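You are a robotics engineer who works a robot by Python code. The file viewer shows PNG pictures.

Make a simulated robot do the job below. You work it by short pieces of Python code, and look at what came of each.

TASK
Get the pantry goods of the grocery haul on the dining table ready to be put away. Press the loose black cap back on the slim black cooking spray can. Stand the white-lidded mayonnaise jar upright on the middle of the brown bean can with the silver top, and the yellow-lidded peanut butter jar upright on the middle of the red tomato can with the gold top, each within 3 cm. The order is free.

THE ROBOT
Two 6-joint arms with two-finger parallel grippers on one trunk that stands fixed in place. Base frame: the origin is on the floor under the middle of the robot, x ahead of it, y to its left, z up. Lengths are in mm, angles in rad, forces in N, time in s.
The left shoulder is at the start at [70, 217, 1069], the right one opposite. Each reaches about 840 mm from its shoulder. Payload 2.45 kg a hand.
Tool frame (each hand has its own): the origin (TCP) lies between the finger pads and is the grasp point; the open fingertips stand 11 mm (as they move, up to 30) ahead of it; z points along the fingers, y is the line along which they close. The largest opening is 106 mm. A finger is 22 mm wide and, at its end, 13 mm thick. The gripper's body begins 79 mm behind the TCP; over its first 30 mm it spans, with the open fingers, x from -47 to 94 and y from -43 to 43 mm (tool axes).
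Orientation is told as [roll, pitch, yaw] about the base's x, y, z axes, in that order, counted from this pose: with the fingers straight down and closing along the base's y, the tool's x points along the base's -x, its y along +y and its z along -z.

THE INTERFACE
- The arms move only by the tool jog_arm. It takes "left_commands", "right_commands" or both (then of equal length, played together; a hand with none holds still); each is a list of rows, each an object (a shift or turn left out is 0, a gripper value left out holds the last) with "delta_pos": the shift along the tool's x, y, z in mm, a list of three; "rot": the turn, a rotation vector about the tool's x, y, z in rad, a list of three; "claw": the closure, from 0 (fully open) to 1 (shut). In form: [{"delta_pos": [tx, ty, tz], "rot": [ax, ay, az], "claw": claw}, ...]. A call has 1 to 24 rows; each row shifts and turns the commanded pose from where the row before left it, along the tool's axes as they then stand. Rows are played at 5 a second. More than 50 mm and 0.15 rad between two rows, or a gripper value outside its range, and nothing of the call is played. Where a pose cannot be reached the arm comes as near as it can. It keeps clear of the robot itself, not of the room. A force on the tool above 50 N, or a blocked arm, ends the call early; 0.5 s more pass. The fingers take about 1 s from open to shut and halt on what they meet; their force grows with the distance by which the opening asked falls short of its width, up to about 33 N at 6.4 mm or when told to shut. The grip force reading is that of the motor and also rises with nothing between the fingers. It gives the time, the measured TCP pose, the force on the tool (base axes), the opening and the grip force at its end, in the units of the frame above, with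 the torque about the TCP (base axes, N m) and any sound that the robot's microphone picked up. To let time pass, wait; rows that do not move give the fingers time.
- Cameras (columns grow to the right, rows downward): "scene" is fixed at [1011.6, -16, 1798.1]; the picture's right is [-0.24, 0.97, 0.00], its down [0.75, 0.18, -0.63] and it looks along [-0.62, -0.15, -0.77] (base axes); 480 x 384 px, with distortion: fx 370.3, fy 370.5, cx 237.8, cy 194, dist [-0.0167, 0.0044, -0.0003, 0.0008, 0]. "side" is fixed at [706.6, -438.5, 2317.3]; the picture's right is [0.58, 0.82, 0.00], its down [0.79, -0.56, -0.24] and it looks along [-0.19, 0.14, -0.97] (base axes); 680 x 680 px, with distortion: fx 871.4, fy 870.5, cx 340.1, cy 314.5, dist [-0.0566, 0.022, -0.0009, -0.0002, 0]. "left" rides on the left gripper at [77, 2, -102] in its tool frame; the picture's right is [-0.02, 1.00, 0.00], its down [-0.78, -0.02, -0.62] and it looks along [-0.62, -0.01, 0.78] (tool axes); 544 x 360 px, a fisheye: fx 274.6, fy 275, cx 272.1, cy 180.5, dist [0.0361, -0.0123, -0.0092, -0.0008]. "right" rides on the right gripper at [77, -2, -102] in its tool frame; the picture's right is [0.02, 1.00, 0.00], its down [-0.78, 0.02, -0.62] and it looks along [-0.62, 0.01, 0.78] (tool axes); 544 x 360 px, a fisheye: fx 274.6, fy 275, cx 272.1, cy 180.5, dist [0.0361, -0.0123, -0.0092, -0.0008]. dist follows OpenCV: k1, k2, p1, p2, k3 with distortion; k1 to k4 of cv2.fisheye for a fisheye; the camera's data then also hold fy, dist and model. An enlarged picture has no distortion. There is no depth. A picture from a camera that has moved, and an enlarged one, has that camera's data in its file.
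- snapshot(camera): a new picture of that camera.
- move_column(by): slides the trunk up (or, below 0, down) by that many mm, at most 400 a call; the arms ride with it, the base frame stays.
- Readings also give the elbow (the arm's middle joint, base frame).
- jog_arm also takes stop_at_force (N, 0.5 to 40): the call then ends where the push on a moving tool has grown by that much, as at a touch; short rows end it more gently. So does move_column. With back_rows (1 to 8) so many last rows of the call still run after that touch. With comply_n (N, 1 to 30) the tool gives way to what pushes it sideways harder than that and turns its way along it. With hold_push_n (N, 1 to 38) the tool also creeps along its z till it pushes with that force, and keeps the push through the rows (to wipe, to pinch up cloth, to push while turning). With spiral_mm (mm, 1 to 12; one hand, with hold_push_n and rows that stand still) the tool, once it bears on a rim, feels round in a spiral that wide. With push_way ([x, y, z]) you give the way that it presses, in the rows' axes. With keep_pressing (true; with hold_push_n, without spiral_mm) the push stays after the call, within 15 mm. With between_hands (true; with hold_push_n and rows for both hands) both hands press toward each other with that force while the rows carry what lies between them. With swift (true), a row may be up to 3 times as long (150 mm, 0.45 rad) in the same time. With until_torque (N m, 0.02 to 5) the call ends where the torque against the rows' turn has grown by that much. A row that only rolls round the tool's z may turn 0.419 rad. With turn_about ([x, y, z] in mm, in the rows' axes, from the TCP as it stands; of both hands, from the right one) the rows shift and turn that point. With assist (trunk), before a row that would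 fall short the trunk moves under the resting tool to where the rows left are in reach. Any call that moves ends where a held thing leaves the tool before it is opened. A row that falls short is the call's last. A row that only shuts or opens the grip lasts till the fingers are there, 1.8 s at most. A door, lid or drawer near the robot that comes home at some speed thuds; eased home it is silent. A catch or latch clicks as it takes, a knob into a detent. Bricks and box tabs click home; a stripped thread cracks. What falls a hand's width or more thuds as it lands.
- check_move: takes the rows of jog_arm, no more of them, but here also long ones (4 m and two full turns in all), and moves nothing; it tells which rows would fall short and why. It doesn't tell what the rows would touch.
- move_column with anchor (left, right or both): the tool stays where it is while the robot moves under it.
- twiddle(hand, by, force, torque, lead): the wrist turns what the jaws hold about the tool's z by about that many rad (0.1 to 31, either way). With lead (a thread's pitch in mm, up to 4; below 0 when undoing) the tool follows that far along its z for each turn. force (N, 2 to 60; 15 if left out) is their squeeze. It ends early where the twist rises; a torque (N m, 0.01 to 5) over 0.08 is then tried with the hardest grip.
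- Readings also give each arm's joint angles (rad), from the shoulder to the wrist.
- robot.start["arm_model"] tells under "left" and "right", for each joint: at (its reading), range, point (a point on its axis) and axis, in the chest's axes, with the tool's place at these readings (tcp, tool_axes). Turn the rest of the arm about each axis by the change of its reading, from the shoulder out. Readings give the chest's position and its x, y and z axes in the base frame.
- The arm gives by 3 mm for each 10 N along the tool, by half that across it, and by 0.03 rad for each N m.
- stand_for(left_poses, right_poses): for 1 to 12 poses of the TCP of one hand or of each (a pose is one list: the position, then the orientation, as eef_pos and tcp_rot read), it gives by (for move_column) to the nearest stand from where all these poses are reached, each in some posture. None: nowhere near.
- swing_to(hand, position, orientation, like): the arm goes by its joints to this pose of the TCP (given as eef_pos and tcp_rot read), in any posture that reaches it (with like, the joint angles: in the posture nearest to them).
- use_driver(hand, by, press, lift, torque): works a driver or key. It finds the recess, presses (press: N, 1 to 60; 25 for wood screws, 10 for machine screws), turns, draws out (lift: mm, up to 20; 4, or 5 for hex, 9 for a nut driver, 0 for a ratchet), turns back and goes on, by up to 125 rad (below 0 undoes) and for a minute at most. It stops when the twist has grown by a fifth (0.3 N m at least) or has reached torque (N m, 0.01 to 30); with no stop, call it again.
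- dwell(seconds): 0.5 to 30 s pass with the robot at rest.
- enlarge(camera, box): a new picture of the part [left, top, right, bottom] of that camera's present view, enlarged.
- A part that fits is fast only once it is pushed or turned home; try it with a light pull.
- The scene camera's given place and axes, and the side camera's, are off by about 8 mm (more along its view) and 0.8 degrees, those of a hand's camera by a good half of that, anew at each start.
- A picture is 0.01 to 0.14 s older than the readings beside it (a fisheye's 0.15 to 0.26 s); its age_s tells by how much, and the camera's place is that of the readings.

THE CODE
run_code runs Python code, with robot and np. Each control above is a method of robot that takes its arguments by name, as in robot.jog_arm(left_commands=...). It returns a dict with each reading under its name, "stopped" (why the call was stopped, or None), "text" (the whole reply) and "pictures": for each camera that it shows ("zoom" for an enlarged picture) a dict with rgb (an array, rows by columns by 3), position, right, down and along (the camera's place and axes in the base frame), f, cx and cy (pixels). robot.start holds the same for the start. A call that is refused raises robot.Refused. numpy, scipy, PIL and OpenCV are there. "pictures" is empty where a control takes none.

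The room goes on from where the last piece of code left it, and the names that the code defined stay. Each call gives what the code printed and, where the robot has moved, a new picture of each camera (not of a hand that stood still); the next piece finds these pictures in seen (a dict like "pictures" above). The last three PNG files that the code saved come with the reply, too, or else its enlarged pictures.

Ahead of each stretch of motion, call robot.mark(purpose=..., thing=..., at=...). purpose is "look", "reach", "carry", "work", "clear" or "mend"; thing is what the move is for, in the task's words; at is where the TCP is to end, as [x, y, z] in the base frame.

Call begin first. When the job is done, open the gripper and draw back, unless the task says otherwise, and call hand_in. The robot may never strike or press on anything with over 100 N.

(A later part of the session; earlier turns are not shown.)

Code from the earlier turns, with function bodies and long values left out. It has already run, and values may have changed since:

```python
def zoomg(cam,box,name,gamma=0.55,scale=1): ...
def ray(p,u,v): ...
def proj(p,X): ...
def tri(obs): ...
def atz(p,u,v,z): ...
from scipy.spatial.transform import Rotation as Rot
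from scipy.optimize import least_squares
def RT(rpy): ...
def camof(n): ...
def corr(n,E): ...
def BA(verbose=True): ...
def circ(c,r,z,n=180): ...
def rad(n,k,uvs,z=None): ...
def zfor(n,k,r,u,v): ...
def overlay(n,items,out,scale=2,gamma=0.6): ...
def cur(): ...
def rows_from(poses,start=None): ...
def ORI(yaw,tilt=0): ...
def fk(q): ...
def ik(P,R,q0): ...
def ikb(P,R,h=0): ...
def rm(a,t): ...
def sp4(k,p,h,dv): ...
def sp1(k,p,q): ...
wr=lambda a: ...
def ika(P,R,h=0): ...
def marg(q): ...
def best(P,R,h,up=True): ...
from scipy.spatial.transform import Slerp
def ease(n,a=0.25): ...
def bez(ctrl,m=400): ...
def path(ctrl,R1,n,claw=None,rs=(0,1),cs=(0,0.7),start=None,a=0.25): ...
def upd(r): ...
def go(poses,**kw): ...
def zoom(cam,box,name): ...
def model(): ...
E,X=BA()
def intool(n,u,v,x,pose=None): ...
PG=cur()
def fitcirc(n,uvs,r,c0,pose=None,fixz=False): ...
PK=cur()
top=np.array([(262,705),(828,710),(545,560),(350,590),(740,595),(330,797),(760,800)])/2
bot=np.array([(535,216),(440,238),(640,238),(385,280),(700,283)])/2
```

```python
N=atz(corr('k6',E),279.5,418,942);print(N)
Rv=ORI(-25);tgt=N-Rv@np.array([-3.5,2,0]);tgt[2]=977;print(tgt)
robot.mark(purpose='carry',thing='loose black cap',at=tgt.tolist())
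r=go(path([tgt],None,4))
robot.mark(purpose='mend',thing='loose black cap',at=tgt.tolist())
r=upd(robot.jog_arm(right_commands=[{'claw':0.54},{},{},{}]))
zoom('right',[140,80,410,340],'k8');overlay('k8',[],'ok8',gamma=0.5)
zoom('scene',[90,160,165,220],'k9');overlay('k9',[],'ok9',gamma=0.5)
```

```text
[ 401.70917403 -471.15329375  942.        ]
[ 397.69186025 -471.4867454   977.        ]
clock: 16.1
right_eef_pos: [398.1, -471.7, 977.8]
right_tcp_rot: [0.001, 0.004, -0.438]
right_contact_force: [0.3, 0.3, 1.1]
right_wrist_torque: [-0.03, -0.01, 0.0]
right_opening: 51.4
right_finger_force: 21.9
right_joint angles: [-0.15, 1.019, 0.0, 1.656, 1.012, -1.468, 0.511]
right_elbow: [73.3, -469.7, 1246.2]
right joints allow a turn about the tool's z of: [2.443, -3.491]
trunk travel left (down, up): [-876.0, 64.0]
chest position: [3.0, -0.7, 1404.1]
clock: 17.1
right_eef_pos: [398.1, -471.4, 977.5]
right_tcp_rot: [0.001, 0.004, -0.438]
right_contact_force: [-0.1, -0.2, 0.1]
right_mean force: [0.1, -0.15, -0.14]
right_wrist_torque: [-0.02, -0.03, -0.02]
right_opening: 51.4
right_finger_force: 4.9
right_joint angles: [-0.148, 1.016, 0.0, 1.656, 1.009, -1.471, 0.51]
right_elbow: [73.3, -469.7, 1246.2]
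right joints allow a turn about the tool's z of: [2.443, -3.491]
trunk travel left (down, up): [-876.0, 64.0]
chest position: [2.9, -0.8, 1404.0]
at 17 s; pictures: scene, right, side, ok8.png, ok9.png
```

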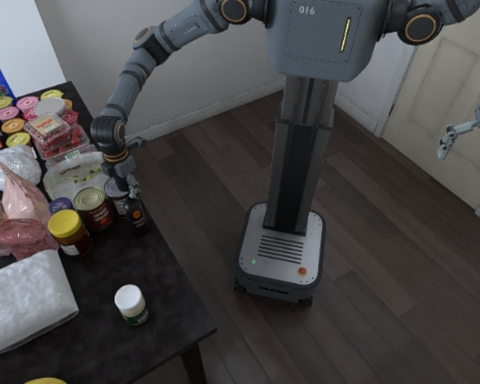

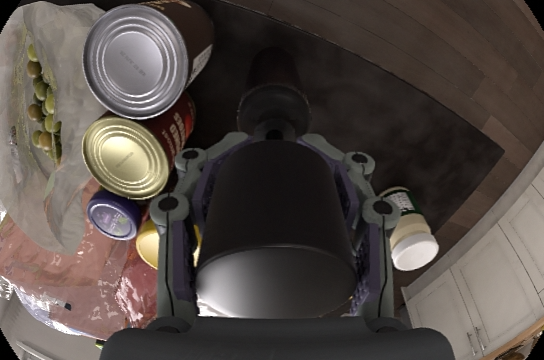

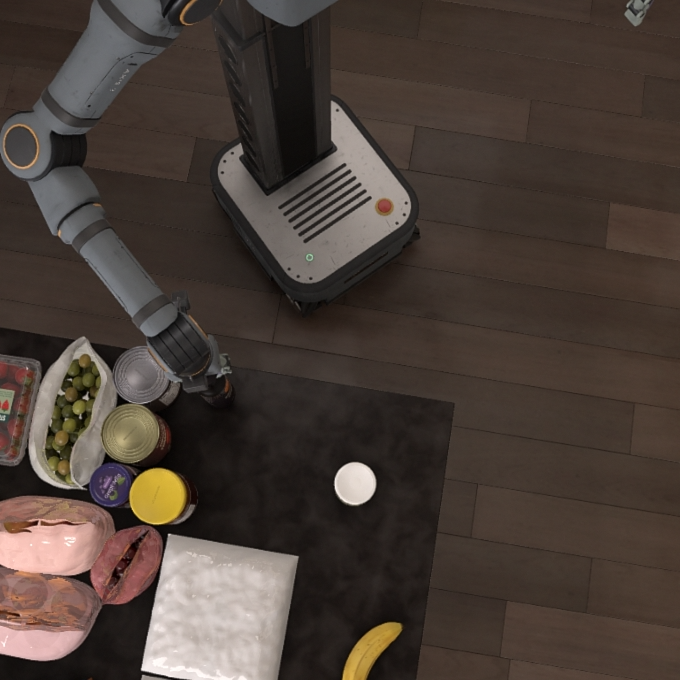

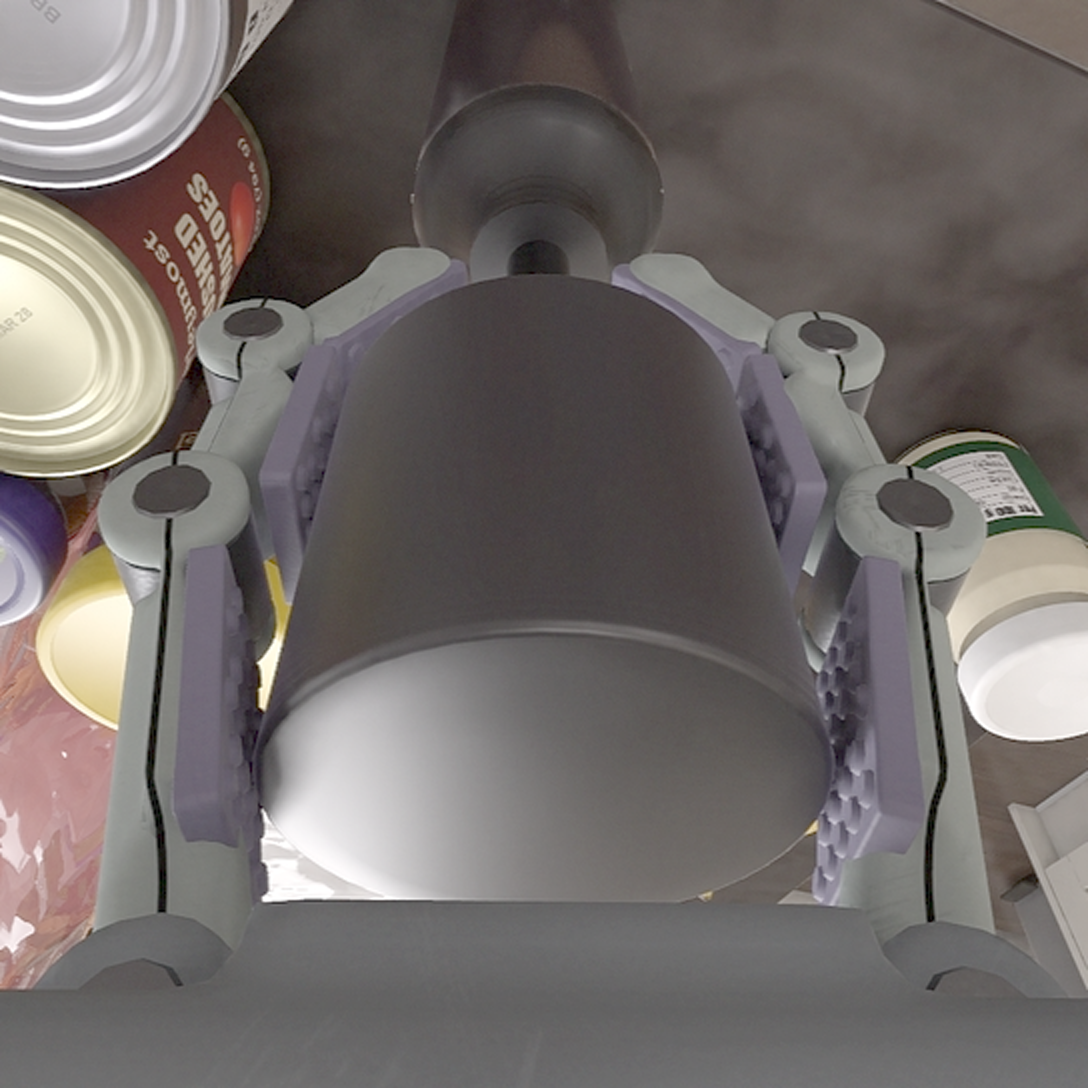

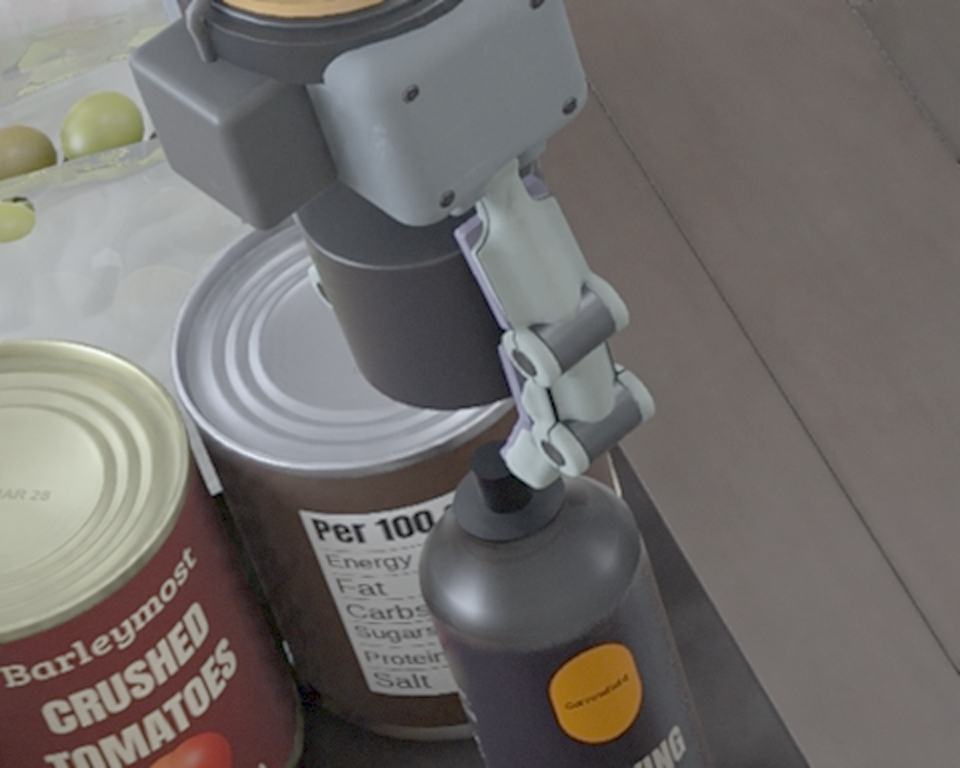

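```python
robot.mark(purpose='mend',thing='loose black cap',at=[398,-471.4,963])
r=upd(robot.jog_arm(right_commands=[{'delta_pos':[0,0,4.8]}]*3,stop_at_force=4))
if r['stopped'] is None:
    r=upd(robot.jog_arm(right_commands=[{'claw':0.511},{},{}]))
zoom('right',[140,80,410,340],'k8');overlay('k8',[],'ok8',gamma=0.5)
zoom('scene',[95,165,170,225],'k9');overlay('k9',[],'ok9',gamma=0.5)
```

```text
clock: 18.4
right_eef_pos: [397.4, -472.5, 962.4]
right_tcp_rot: [0.0, 0.007, -0.437]
right_contact_force: [-0.3, -0.8, -0.2]
right_wrist_torque: [-0.03, -0.01, -0.03]
right_opening: 51.4
right_finger_force: 7.5
right_joint angles: [-0.127, 0.958, 0.0, 1.616, 0.956, -1.473, 0.475]
right_elbow: [78.9, -458.5, 1229.7]
right joints allow a turn about the tool's z of: [2.443, -3.491]
trunk travel left (down, up): [-876.0, 64.0]
chest position: [3.0, -0.8, 1404.0]
clock: 19.6
right_eef_pos: [397.7, -472.3, 963.6]
right_tcp_rot: [0.004, 0.003, -0.439]
right_contact_force: [0.6, -0.2, -0.6]
right_mean force: [0.2, 0.06, -0.16]
right_wrist_torque: [-0.01, -0.02, 0.02]
right_opening: 53.2
right_finger_force: 4.2
right_joint angles: [-0.136, 0.969, 0.0, 1.621, 0.967, -1.463, 0.48]
right_elbow: [75.8, -462.4, 1232.4]
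right joints allow a turn about the tool's z of: [2.443, -3.491]
trunk travel left (down, up): [-876.0, 64.0]
chest position: [2.9, -0.8, 1404.0]
at 20 s; pictures: scene, right, side, ok8.png, ok9.png
```

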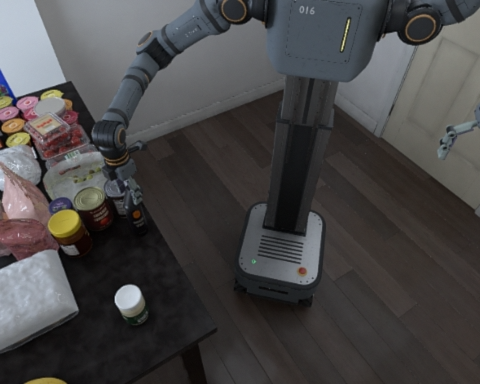

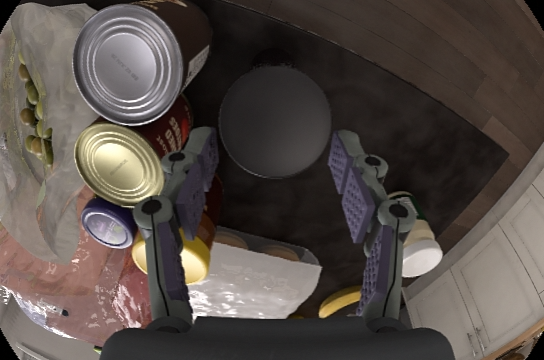

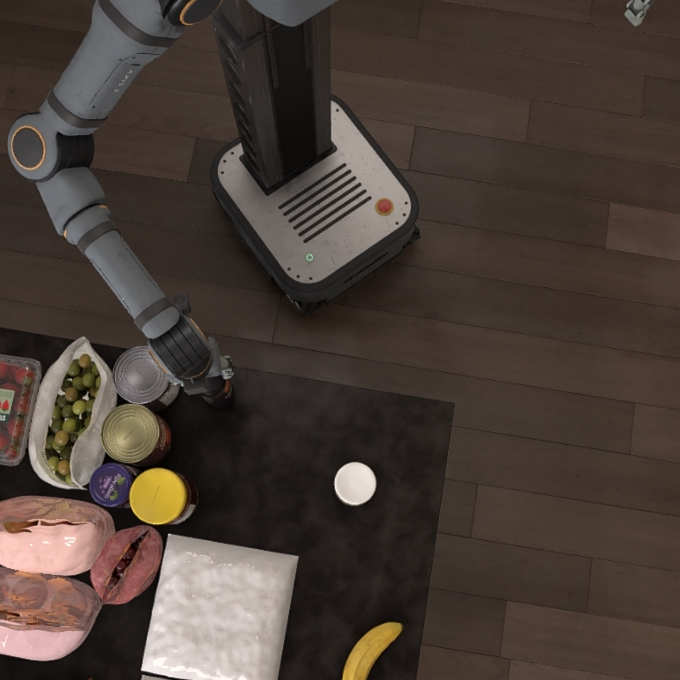

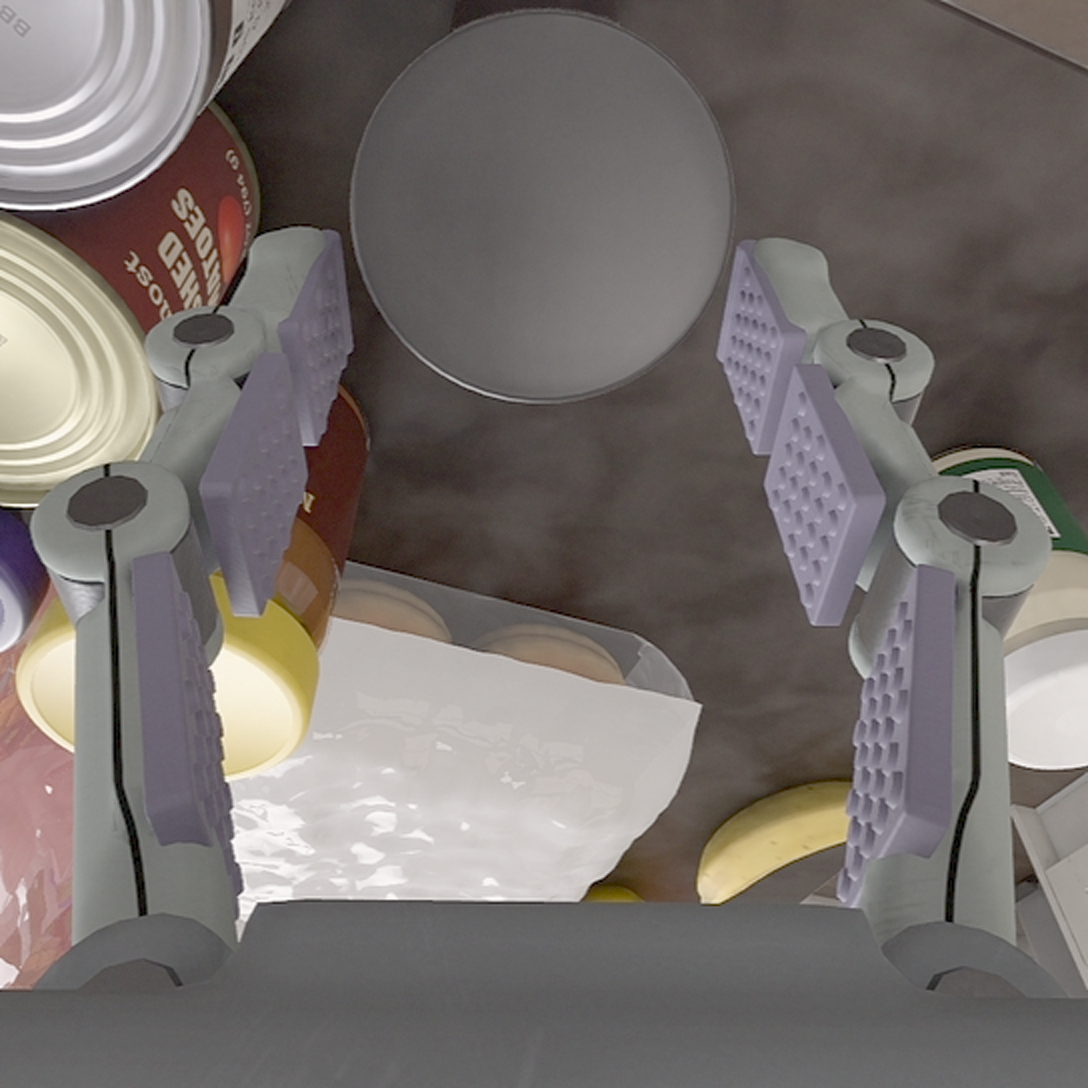

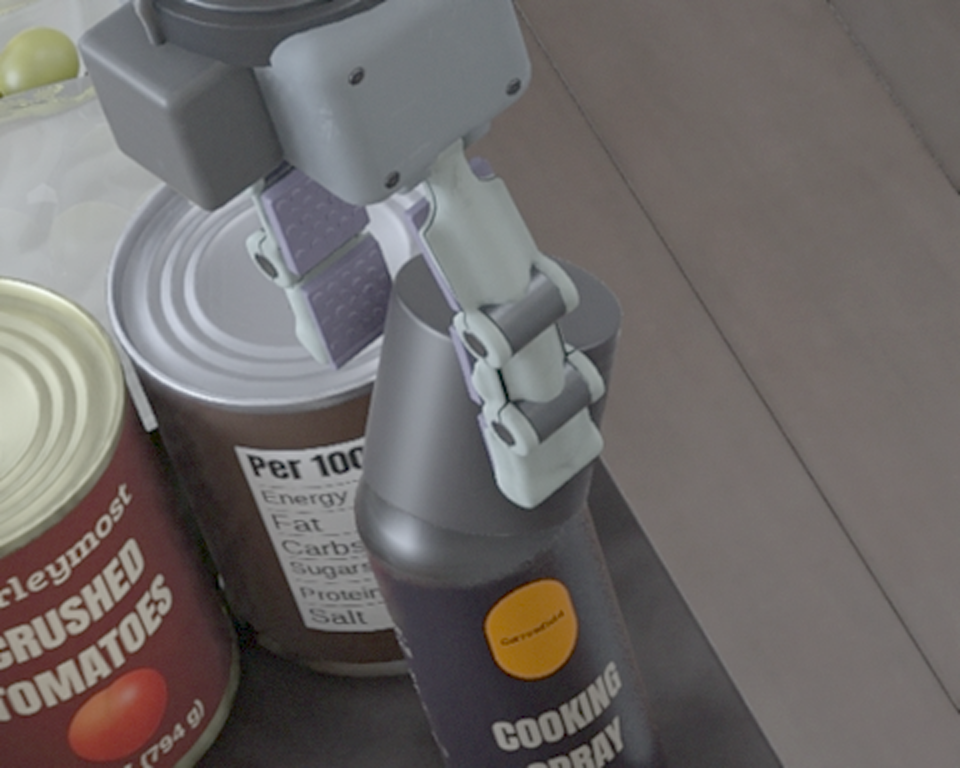

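```python
zoom('right',[200,40,350,190],'m1');overlay('m1',[circ(N,26.5,903.5),circ(N,26.5,760)],'om1',gamma=0.45)
zoom('scene',[105,180,165,240],'m2');overlay('m2',[circ(X['nozzle'],26.5,903.5),circ(X['nozzle'],26.5,760)],'om2',2.5,gamma=0.45)
zoom('side',[165,335,255,425],'m3');overlay('m3',[circ(X['nozzle'],26.5,903.5),circ(X['nozzle'],26.5,760)],'om3',1.5,gamma=0.45)
```

```text
at 20 s; pictures: om1.png, om2.png, om3.png
```

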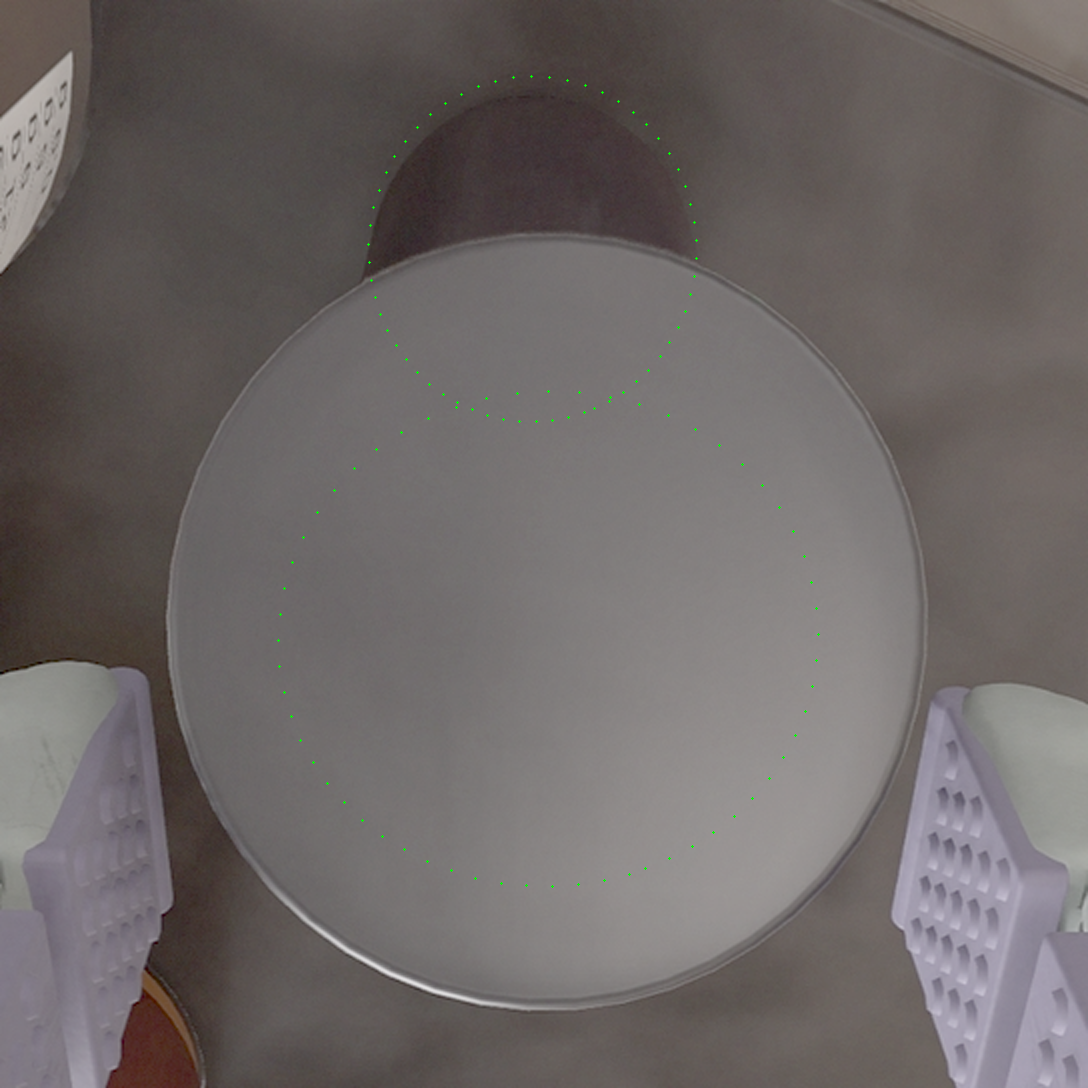

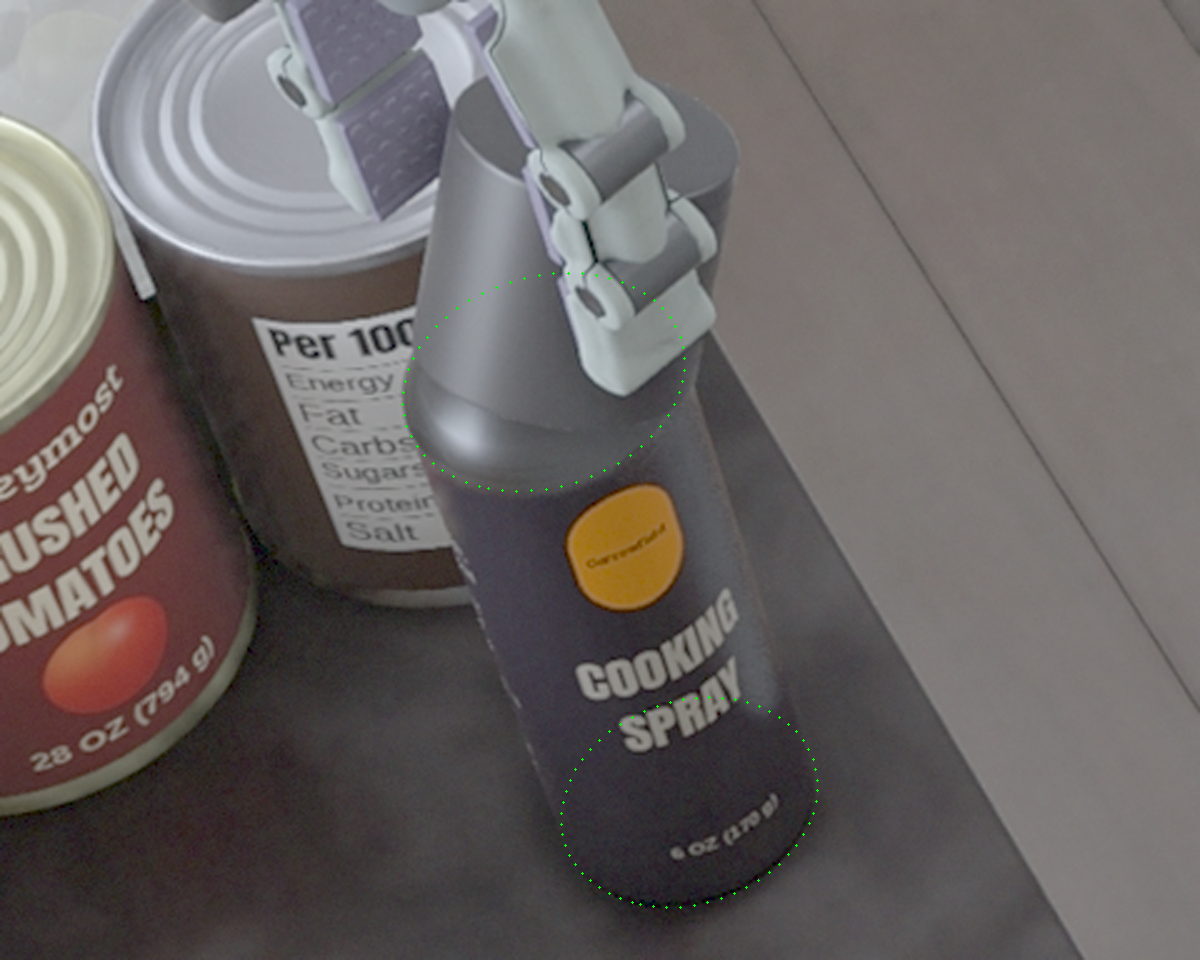

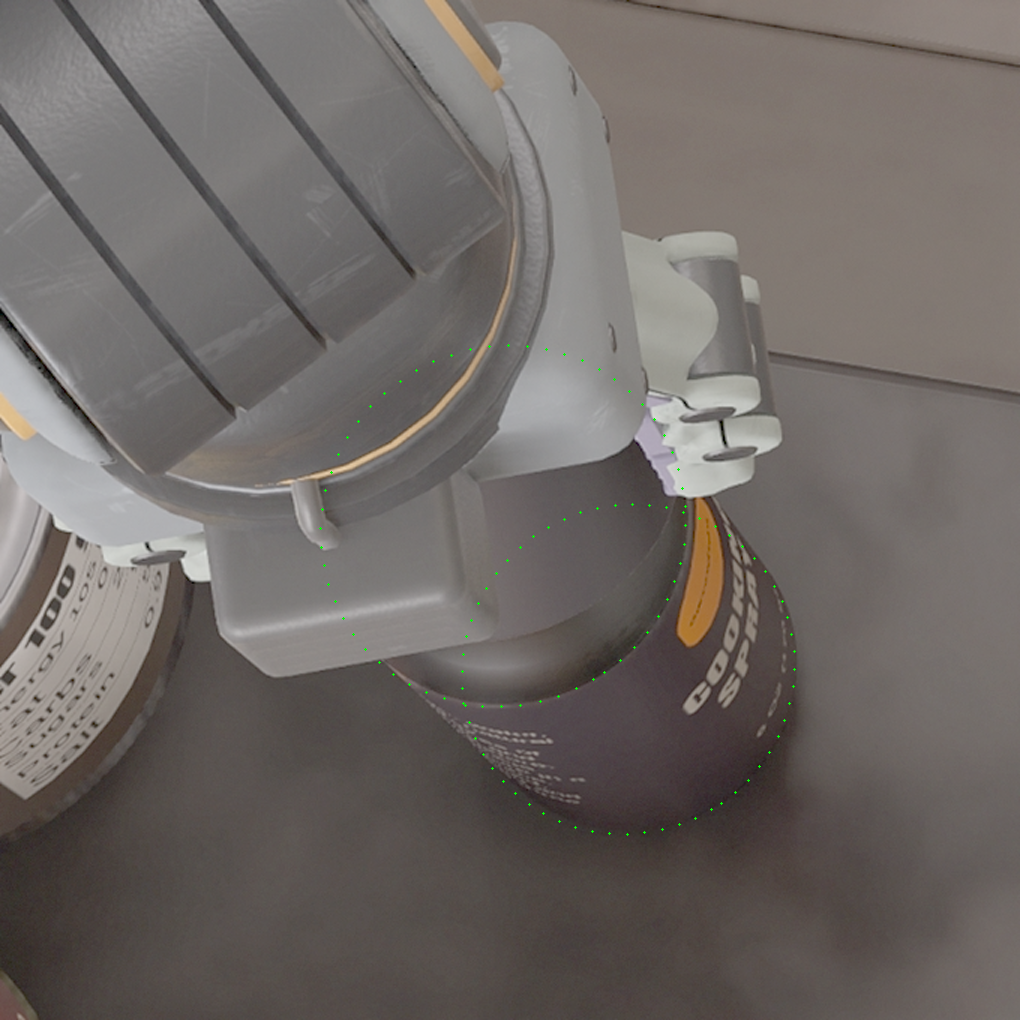

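```python
def circ3(c,a,r,n=720):
    u=np.cross(a,[0,1,0]);u/=np.linalg.norm(u);v=np.cross(a,u);t=np.linspace(0,2*np.pi,n)[:,None]
    return c+r*(np.cos(t)*u+np.sin(t)*v)
def fitcap(obs,x0):
    def f(x):
        a=np.array([x[3],x[4],1.]);a/=np.linalg.norm(a);out=[(x[5]-50)/3]
        for n,sc,w,uvs,s in obs:
            p=corr(n,E);c=x[:3]-a*x[5]*w
            for u,v in uvs:
                o,dd=ray(p,(u+.5)/sc-.5,(v+.5)/sc-.5);q=o+dd*((c-o)@a)/(dd@a);out.append((np.linalg.norm(q-c)-26.6)/s)
        return out
    s=least_squares(f,x0);a=np.array([s.x[3],s.x[4],1.]);a/=np.linalg.norm(a);print(np.round(s.fun,1));return s.x[:3],a,s.x[5]
obs=[('m1',2,0,[(167,620),(927,620),(550,232),(540,1010),(300,916),(810,901),(365,279),(740,285)],0.3),
('m2',2.5,0,[(454,115),(738,150),(475,156),(515,178),(710,190),(700,105),(475,83)],1),
('m2',2.5,1,[(418,362),(470,402),(540,424),(600,427),(660,415)],1),
('m3',1.5,1,[(500,641),(560,627),(620,590),(665,535)],1)]
ct,ca,ch=fitcap(obs,[380,-462,955,-.4,.2,50]);print(ct,ca,ch,'tilt',np.degrees(np.arccos(ca[2])),'dir',np.degrees(np.arctan2(-ca[1],-ca[0])),'bottom',ct-ca*ch)
t,R=cur();print('in tool',R.T@(ct-t),R.T@ca)
print('tips',intool('m1',74,340,10.5),intool('m1',468,348,10.5),'pad top',intool('m1',33,427,10.5),intool('m1',513,438,10.5))
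print('first grip tips',intool('g1',100,205,10.5,PG),intool('g1',441,213,10.5,PG),'pad top',intool('g1',63,293,10.5,PG),intool('g1',485,299,10.5,PG))
```

```text
[-0.9 -1.4 -1.1 -1.3 -0.7 -1.3 -0.8 -1.1 -1.2 -0.8 -0.  -0.4 -0.9 -1.1  1.6  0.6 -0.1  0.1  0.4 -0.1 -0.3 -0.3  0.  -0.3 -0.6]
[ 377.68630872 -462.05363496  950.42787329] [-0.47212854  0.17246176  0.86449499] 47.39145213969439 tilt 30.174910769061913 dir -20.066520385376666 bottom [ 400.061166   -470.22684797  909.45820052]
in tool [22.43137724  0.7153023  13.24244746] [ 0.50325339 -0.04111018 -0.86316046]
tips [ 10.5 -30.   27.6] [10.5 32.7 27.9] pad top [ 10.5 -31.5   2.1] [10.5 34.   1.9]
first grip tips [ 10.5 -25.5  29.6] [10.5 28.1 29.5] pad top [ 10.5 -27.1   3.9] [10.5 30.3  4.6]
at 20 s; pictures: none, as the robot has not moved
```

```python
r=robot.snapshot(camera='right');print(r['text'])
Rg=ORI(-21,30);Pg=ct+ca*8
print(Pg,Rg[:,2],best(Pg,Rg,335,False))
ps=path([Pg],Rg,6,claw=(0.4,0.36))
print(robot.check_move(right_commands=rows_from(ps))['text'])
```

```text
taken
[ 373.90928037 -460.67394092  957.34383318] [ 0.46679021 -0.17918397 -0.8660254 ] (-9, None)
right hand would fall short: row 4, 5 (row 4: the arm can't take that pose from this posture; short by 3.0 mm and 0.052 rad; the last pose is in reach with the trunk moved by 50.0 mm; with assist the robot looks for a place from which the rows are in reach)
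at 20 s; pictures: scene, side
```

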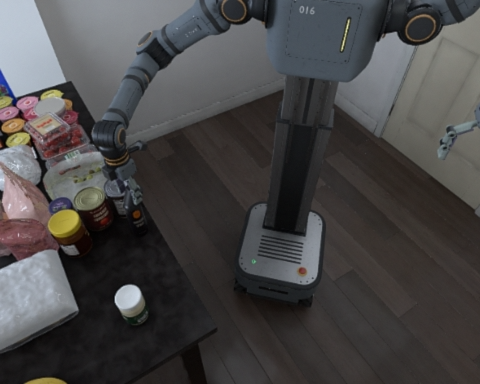

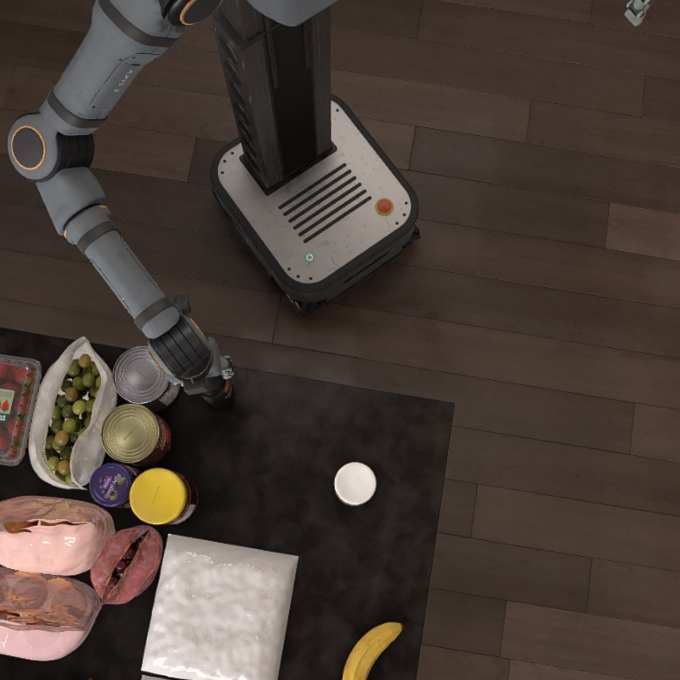

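```python
print(best(Pg,Rg,395,False))
robot.mark(purpose='mend',thing='loose black cap',at=Pg.tolist())
r=upd(robot.move_column(by=60,anchor='right'))
ps=path([Pg],Rg,6,claw=(0.36,0.36))
c=robot.check_move(right_commands=rows_from(ps))['text'];print(c)
if 'every row' in c and r['stopped'] is None: r=go(ps)
def capviews(items=()):
    zoom('right',[170,60,380,270],'n1');overlay('n1',list(items),'on1',gamma=0.5)
    zoom('scene',[100,170,170,235],'n2');overlay('n2',list(items),'on2',2.2,gamma=0.5)
capviews([circ3(ct,ca,26.4,180),circ3(ct-ca*ch,ca,26.4,180),circ(X['nozzle'],26.5,903.5)])
```

```text
(np.float64(0.3544366823270346), array([-0.61917247,  0.96635964,  0.        ,  1.81398742,  0.40555816, -0.70471711,  0.87397918]))
clock: 21.1
right_eef_pos: [397.6, -471.9, 962.2]
right_tcp_rot: [0.004, 0.005, -0.439]
right_contact_force: [1.0, 0.7, 1.0]
right_wrist_torque: [0.04, 0.04, 0.03]
right_opening: 53.2
right_finger_force: 3.5
right_joint angles: [-0.075, 0.782, 0.0, 1.456, 0.796, -1.415, 0.354]
right_elbow: [85.3, -428.5, 1249.4]
trunk travel left (down, up): [-936.0, 4.0]
chest position: [2.6, -0.4, 1464.4]
every row is in reach
clock: 22.8
right_eef_pos: [373.9, -460.2, 958.1]
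right_tcp_rot: [-0.006, -0.523, -0.359]
right_contact_force: [-0.3, -0.4, -0.1]
right_wrist_torque: [-0.04, 0.02, 0.02]
right_opening: 67.9
right_finger_force: 0.1
right_joint angles: [-0.623, 0.972, 0.0, 1.817, 0.401, -0.705, 0.878]
right_elbow: [-3.2, -461.8, 1310.2]
right joints allow a turn about the tool's z of: [2.094, -3.84]
trunk travel left (down, up): [-936.0, 4.0]
chest position: [1.9, -0.9, 1463.2]
at 23 s; pictures: scene, right, left, side, on1.png, on2.png
```

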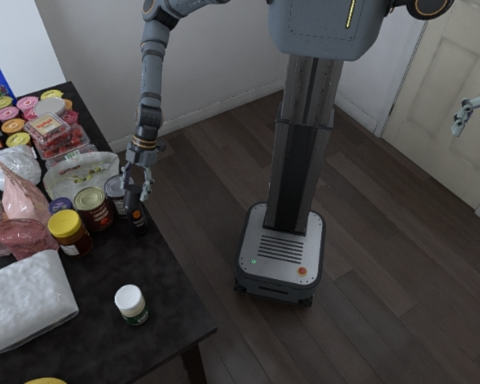

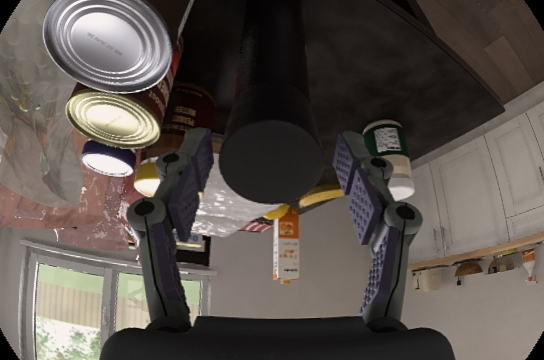

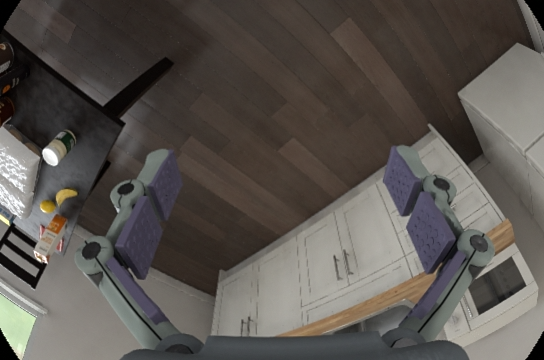

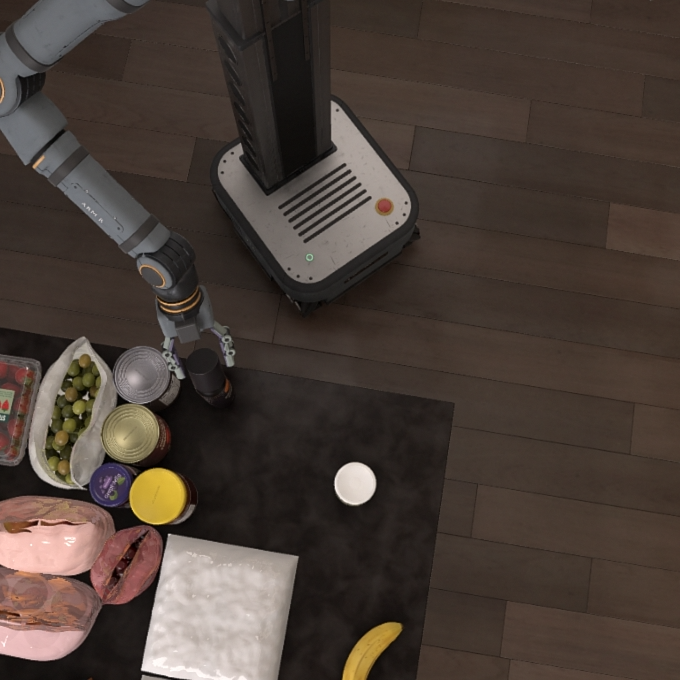

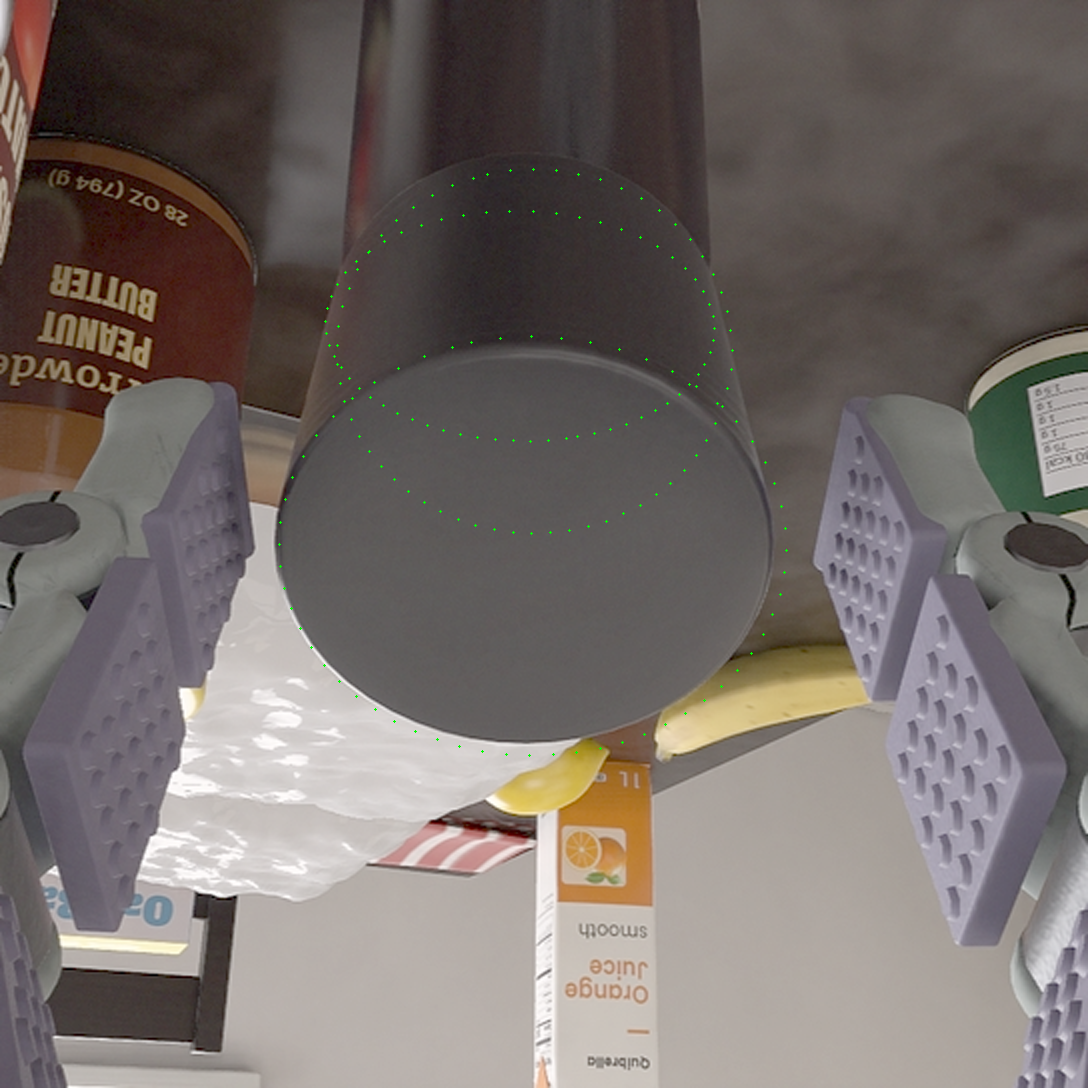

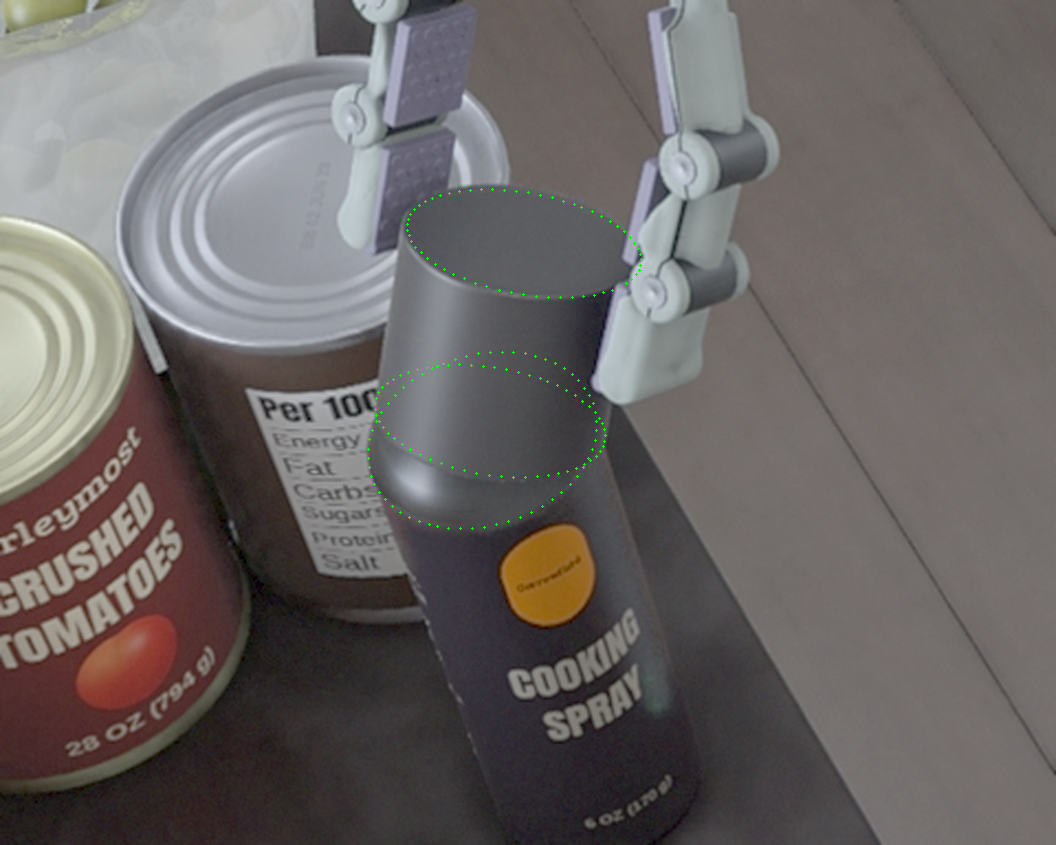

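```python
print('tips',intool('n1',116,195,10.5),intool('n1',424,202,10.5),'pad top',intool('n1',80,260,10.5),intool('n1',459,267,10.5))
robot.mark(purpose='mend',thing='loose black cap',at=Pg.tolist())
r=upd(robot.jog_arm(right_commands=[{'delta_pos':[0,-0.6,2],'claw':0.44},{'claw':0.525},{}]))
capviews([circ3(ct,ca,26.4,180),circ3(ct-ca*ch,ca,26.4,180),circ(X['nozzle'],26.5,903.5)])
```

```text
tips [ 10.5 -33.9  27.8] [10.5 34.9 27.6] pad top [ 10.5 -35.9   1.3] [10.5 36.4  1.4]
clock: 24.0
right_eef_pos: [376.3, -463.2, 956.5]
right_tcp_rot: [-0.003, -0.528, -0.363]
right_contact_force: [-1.1, 0.6, 0.6]
right_mean force: [-0.84, 0.23, 0.45]
right_wrist_torque: [0.02, -0.01, -0.01]
right_opening: 52.7
right_finger_force: 9.9
right_joint angles: [-0.62, 0.969, 0.0, 1.808, 0.403, -0.693, 0.874]
right_elbow: [-5.5, -464.2, 1309.0]
right joints allow a turn about the tool's z of: [2.094, -3.84]
trunk travel left (down, up): [-936.0, 4.0]
chest position: [2.0, -0.8, 1463.2]
at 24 s; pictures: scene, right, side, on1.png, on2.png
```

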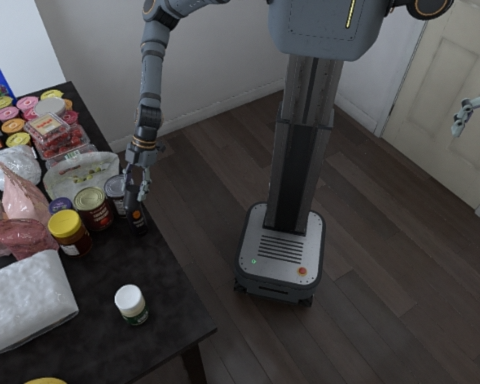

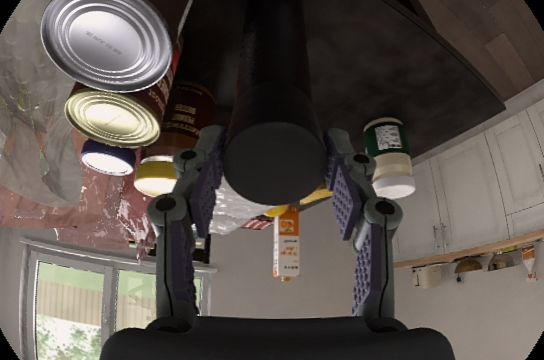

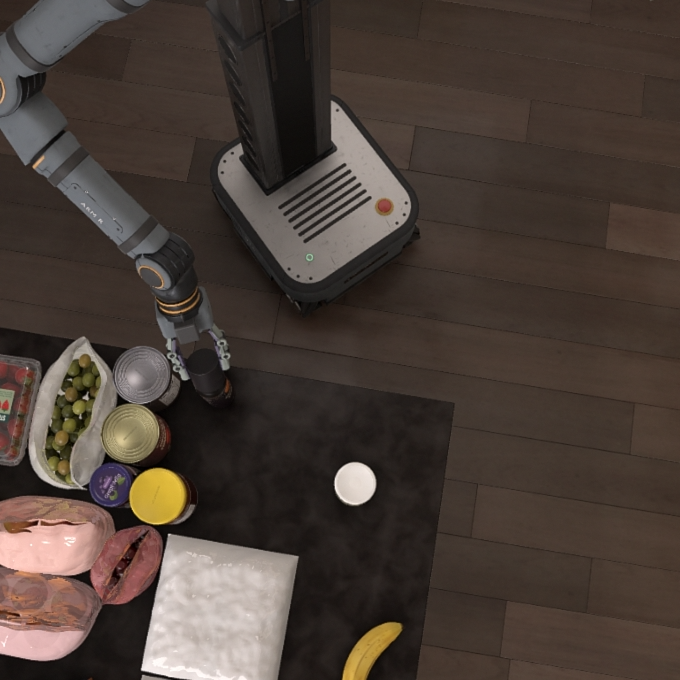

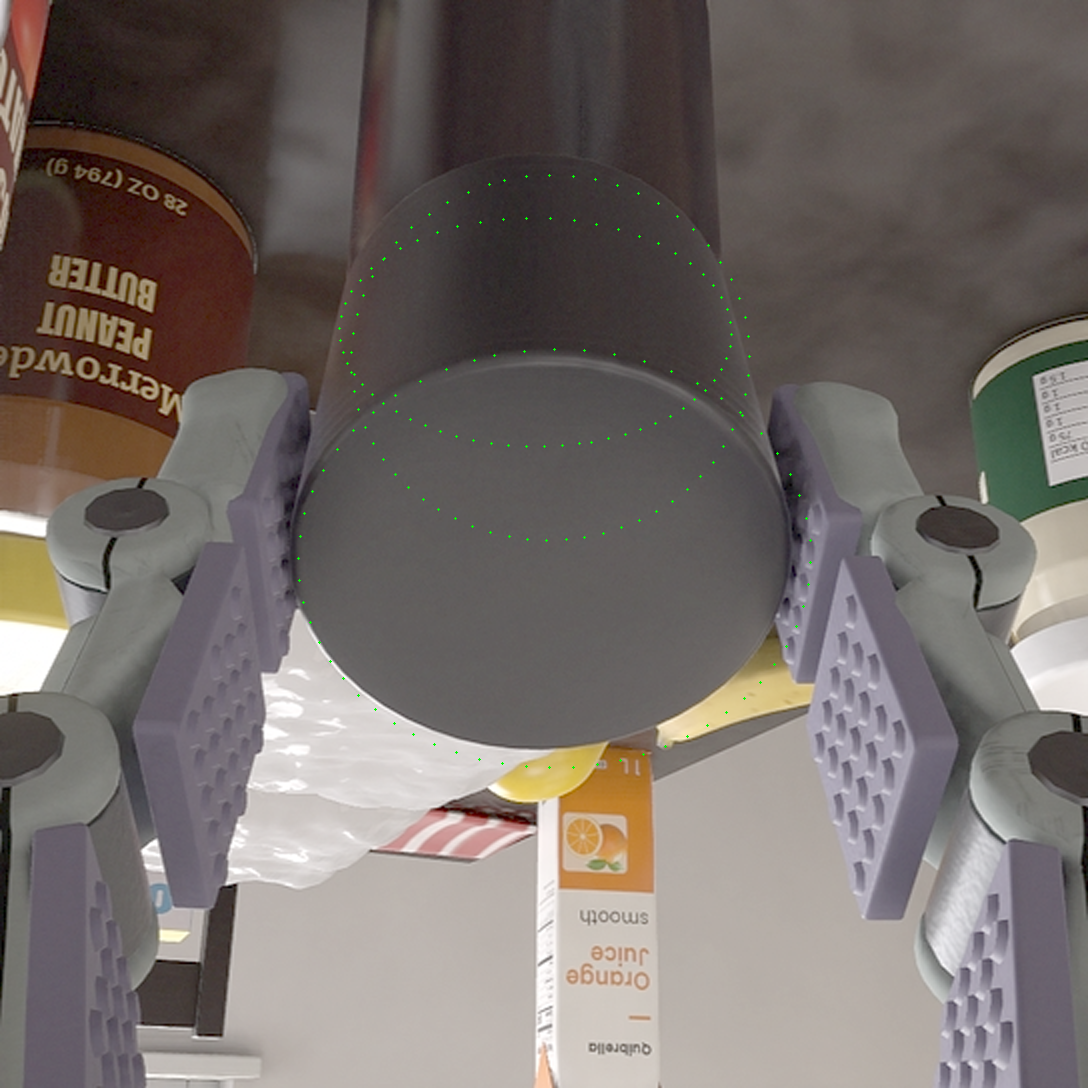

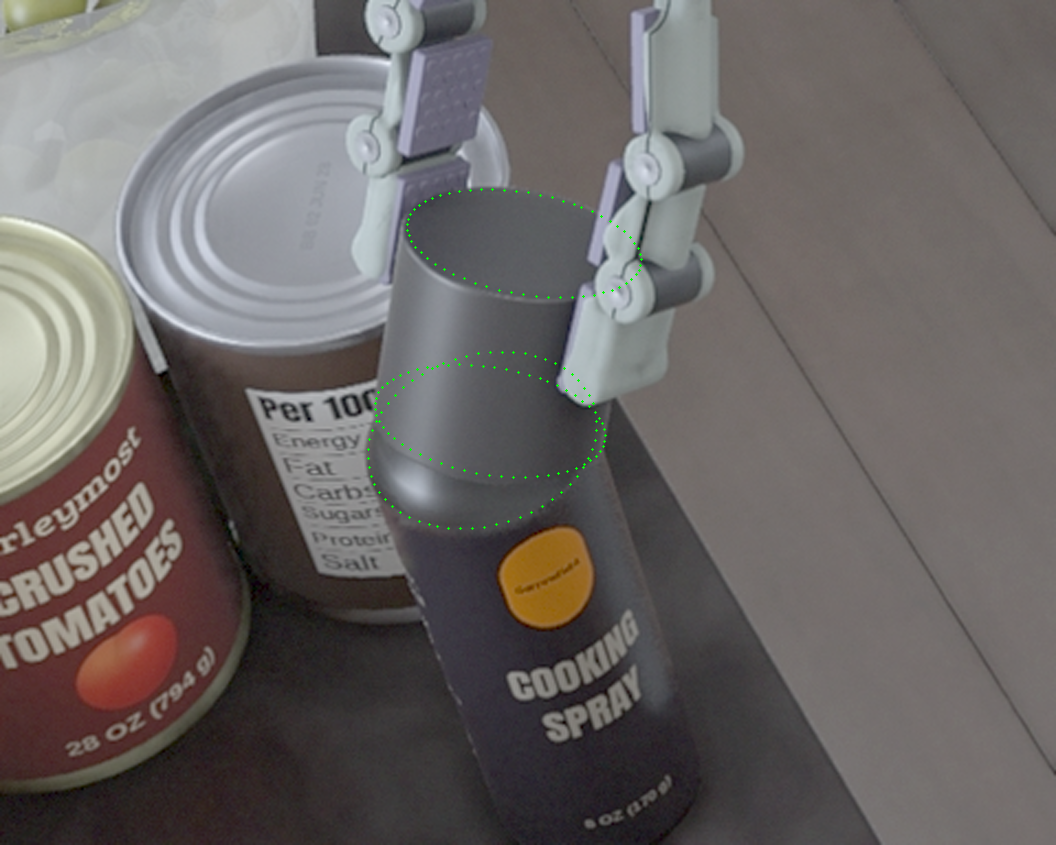

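```python
t,R=cur()
top=np.array([(293,550),(788,560),(545,350),(540,748),(400,385),(690,390),(370,695)])/2
c_t=fitcirc('n1',top,26.3,[0,0,8],(t,R));print(c_t)
cb=np.array([c_t[0][0],c_t[0][1],c_t[0][2]+48.5]);B0=t+R@cb;print(B0)
B1=np.array([401.8,-472.2,915.])
R1=ORI(-21);sl=Slerp([0,1],Rot.from_matrix([R,R1]));ps=[]
for s in ease(7):
    Rs=sl(s).as_matrix();B=B0+(B1-B0)*s;B[2]=B0[2]+(B1[2]-B0[2])*min(1,2*s)
    ps.append((B-Rs@cb,Rs))
print(ps[-1][0])
robot.mark(purpose='mend',thing='loose black cap',at=ps[-1][0].tolist())
r=go(ps)
capviews([circ(X['nozzle'],26.4,915),circ(X['nozzle'],26.4,963.5),circ(X['nozzle'],26.5,903.5)])
```

```text
(array([-0.08,  0.38, 10.97]), np.float64(0.38))
[ 404.44556861 -473.67494057  905.168389  ]
[ 401.58913375 -472.52609113  974.47      ]
clock: 25.9
right_eef_pos: [400.6, -470.8, 973.5]
right_tcp_rot: [0.002, 0.004, -0.362]
right_contact_force: [-0.1, -0.8, 0.6]
right_wrist_torque: [-0.01, -0.01, 0.02]
right_opening: 52.7
right_finger_force: 9.7
right_joint angles: [-0.08, 0.805, 0.0, 1.489, 0.812, -1.435, 0.304]
right_elbow: [84.2, -429.7, 1252.4]
right joints allow a turn about the tool's z of: [2.618, -3.316]
trunk travel left (down, up): [-936.0, 4.0]
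chest position: [4.2, -1.2, 1462.9]
at 26 s; pictures: scene, right, side, on1.png, on2.png
```

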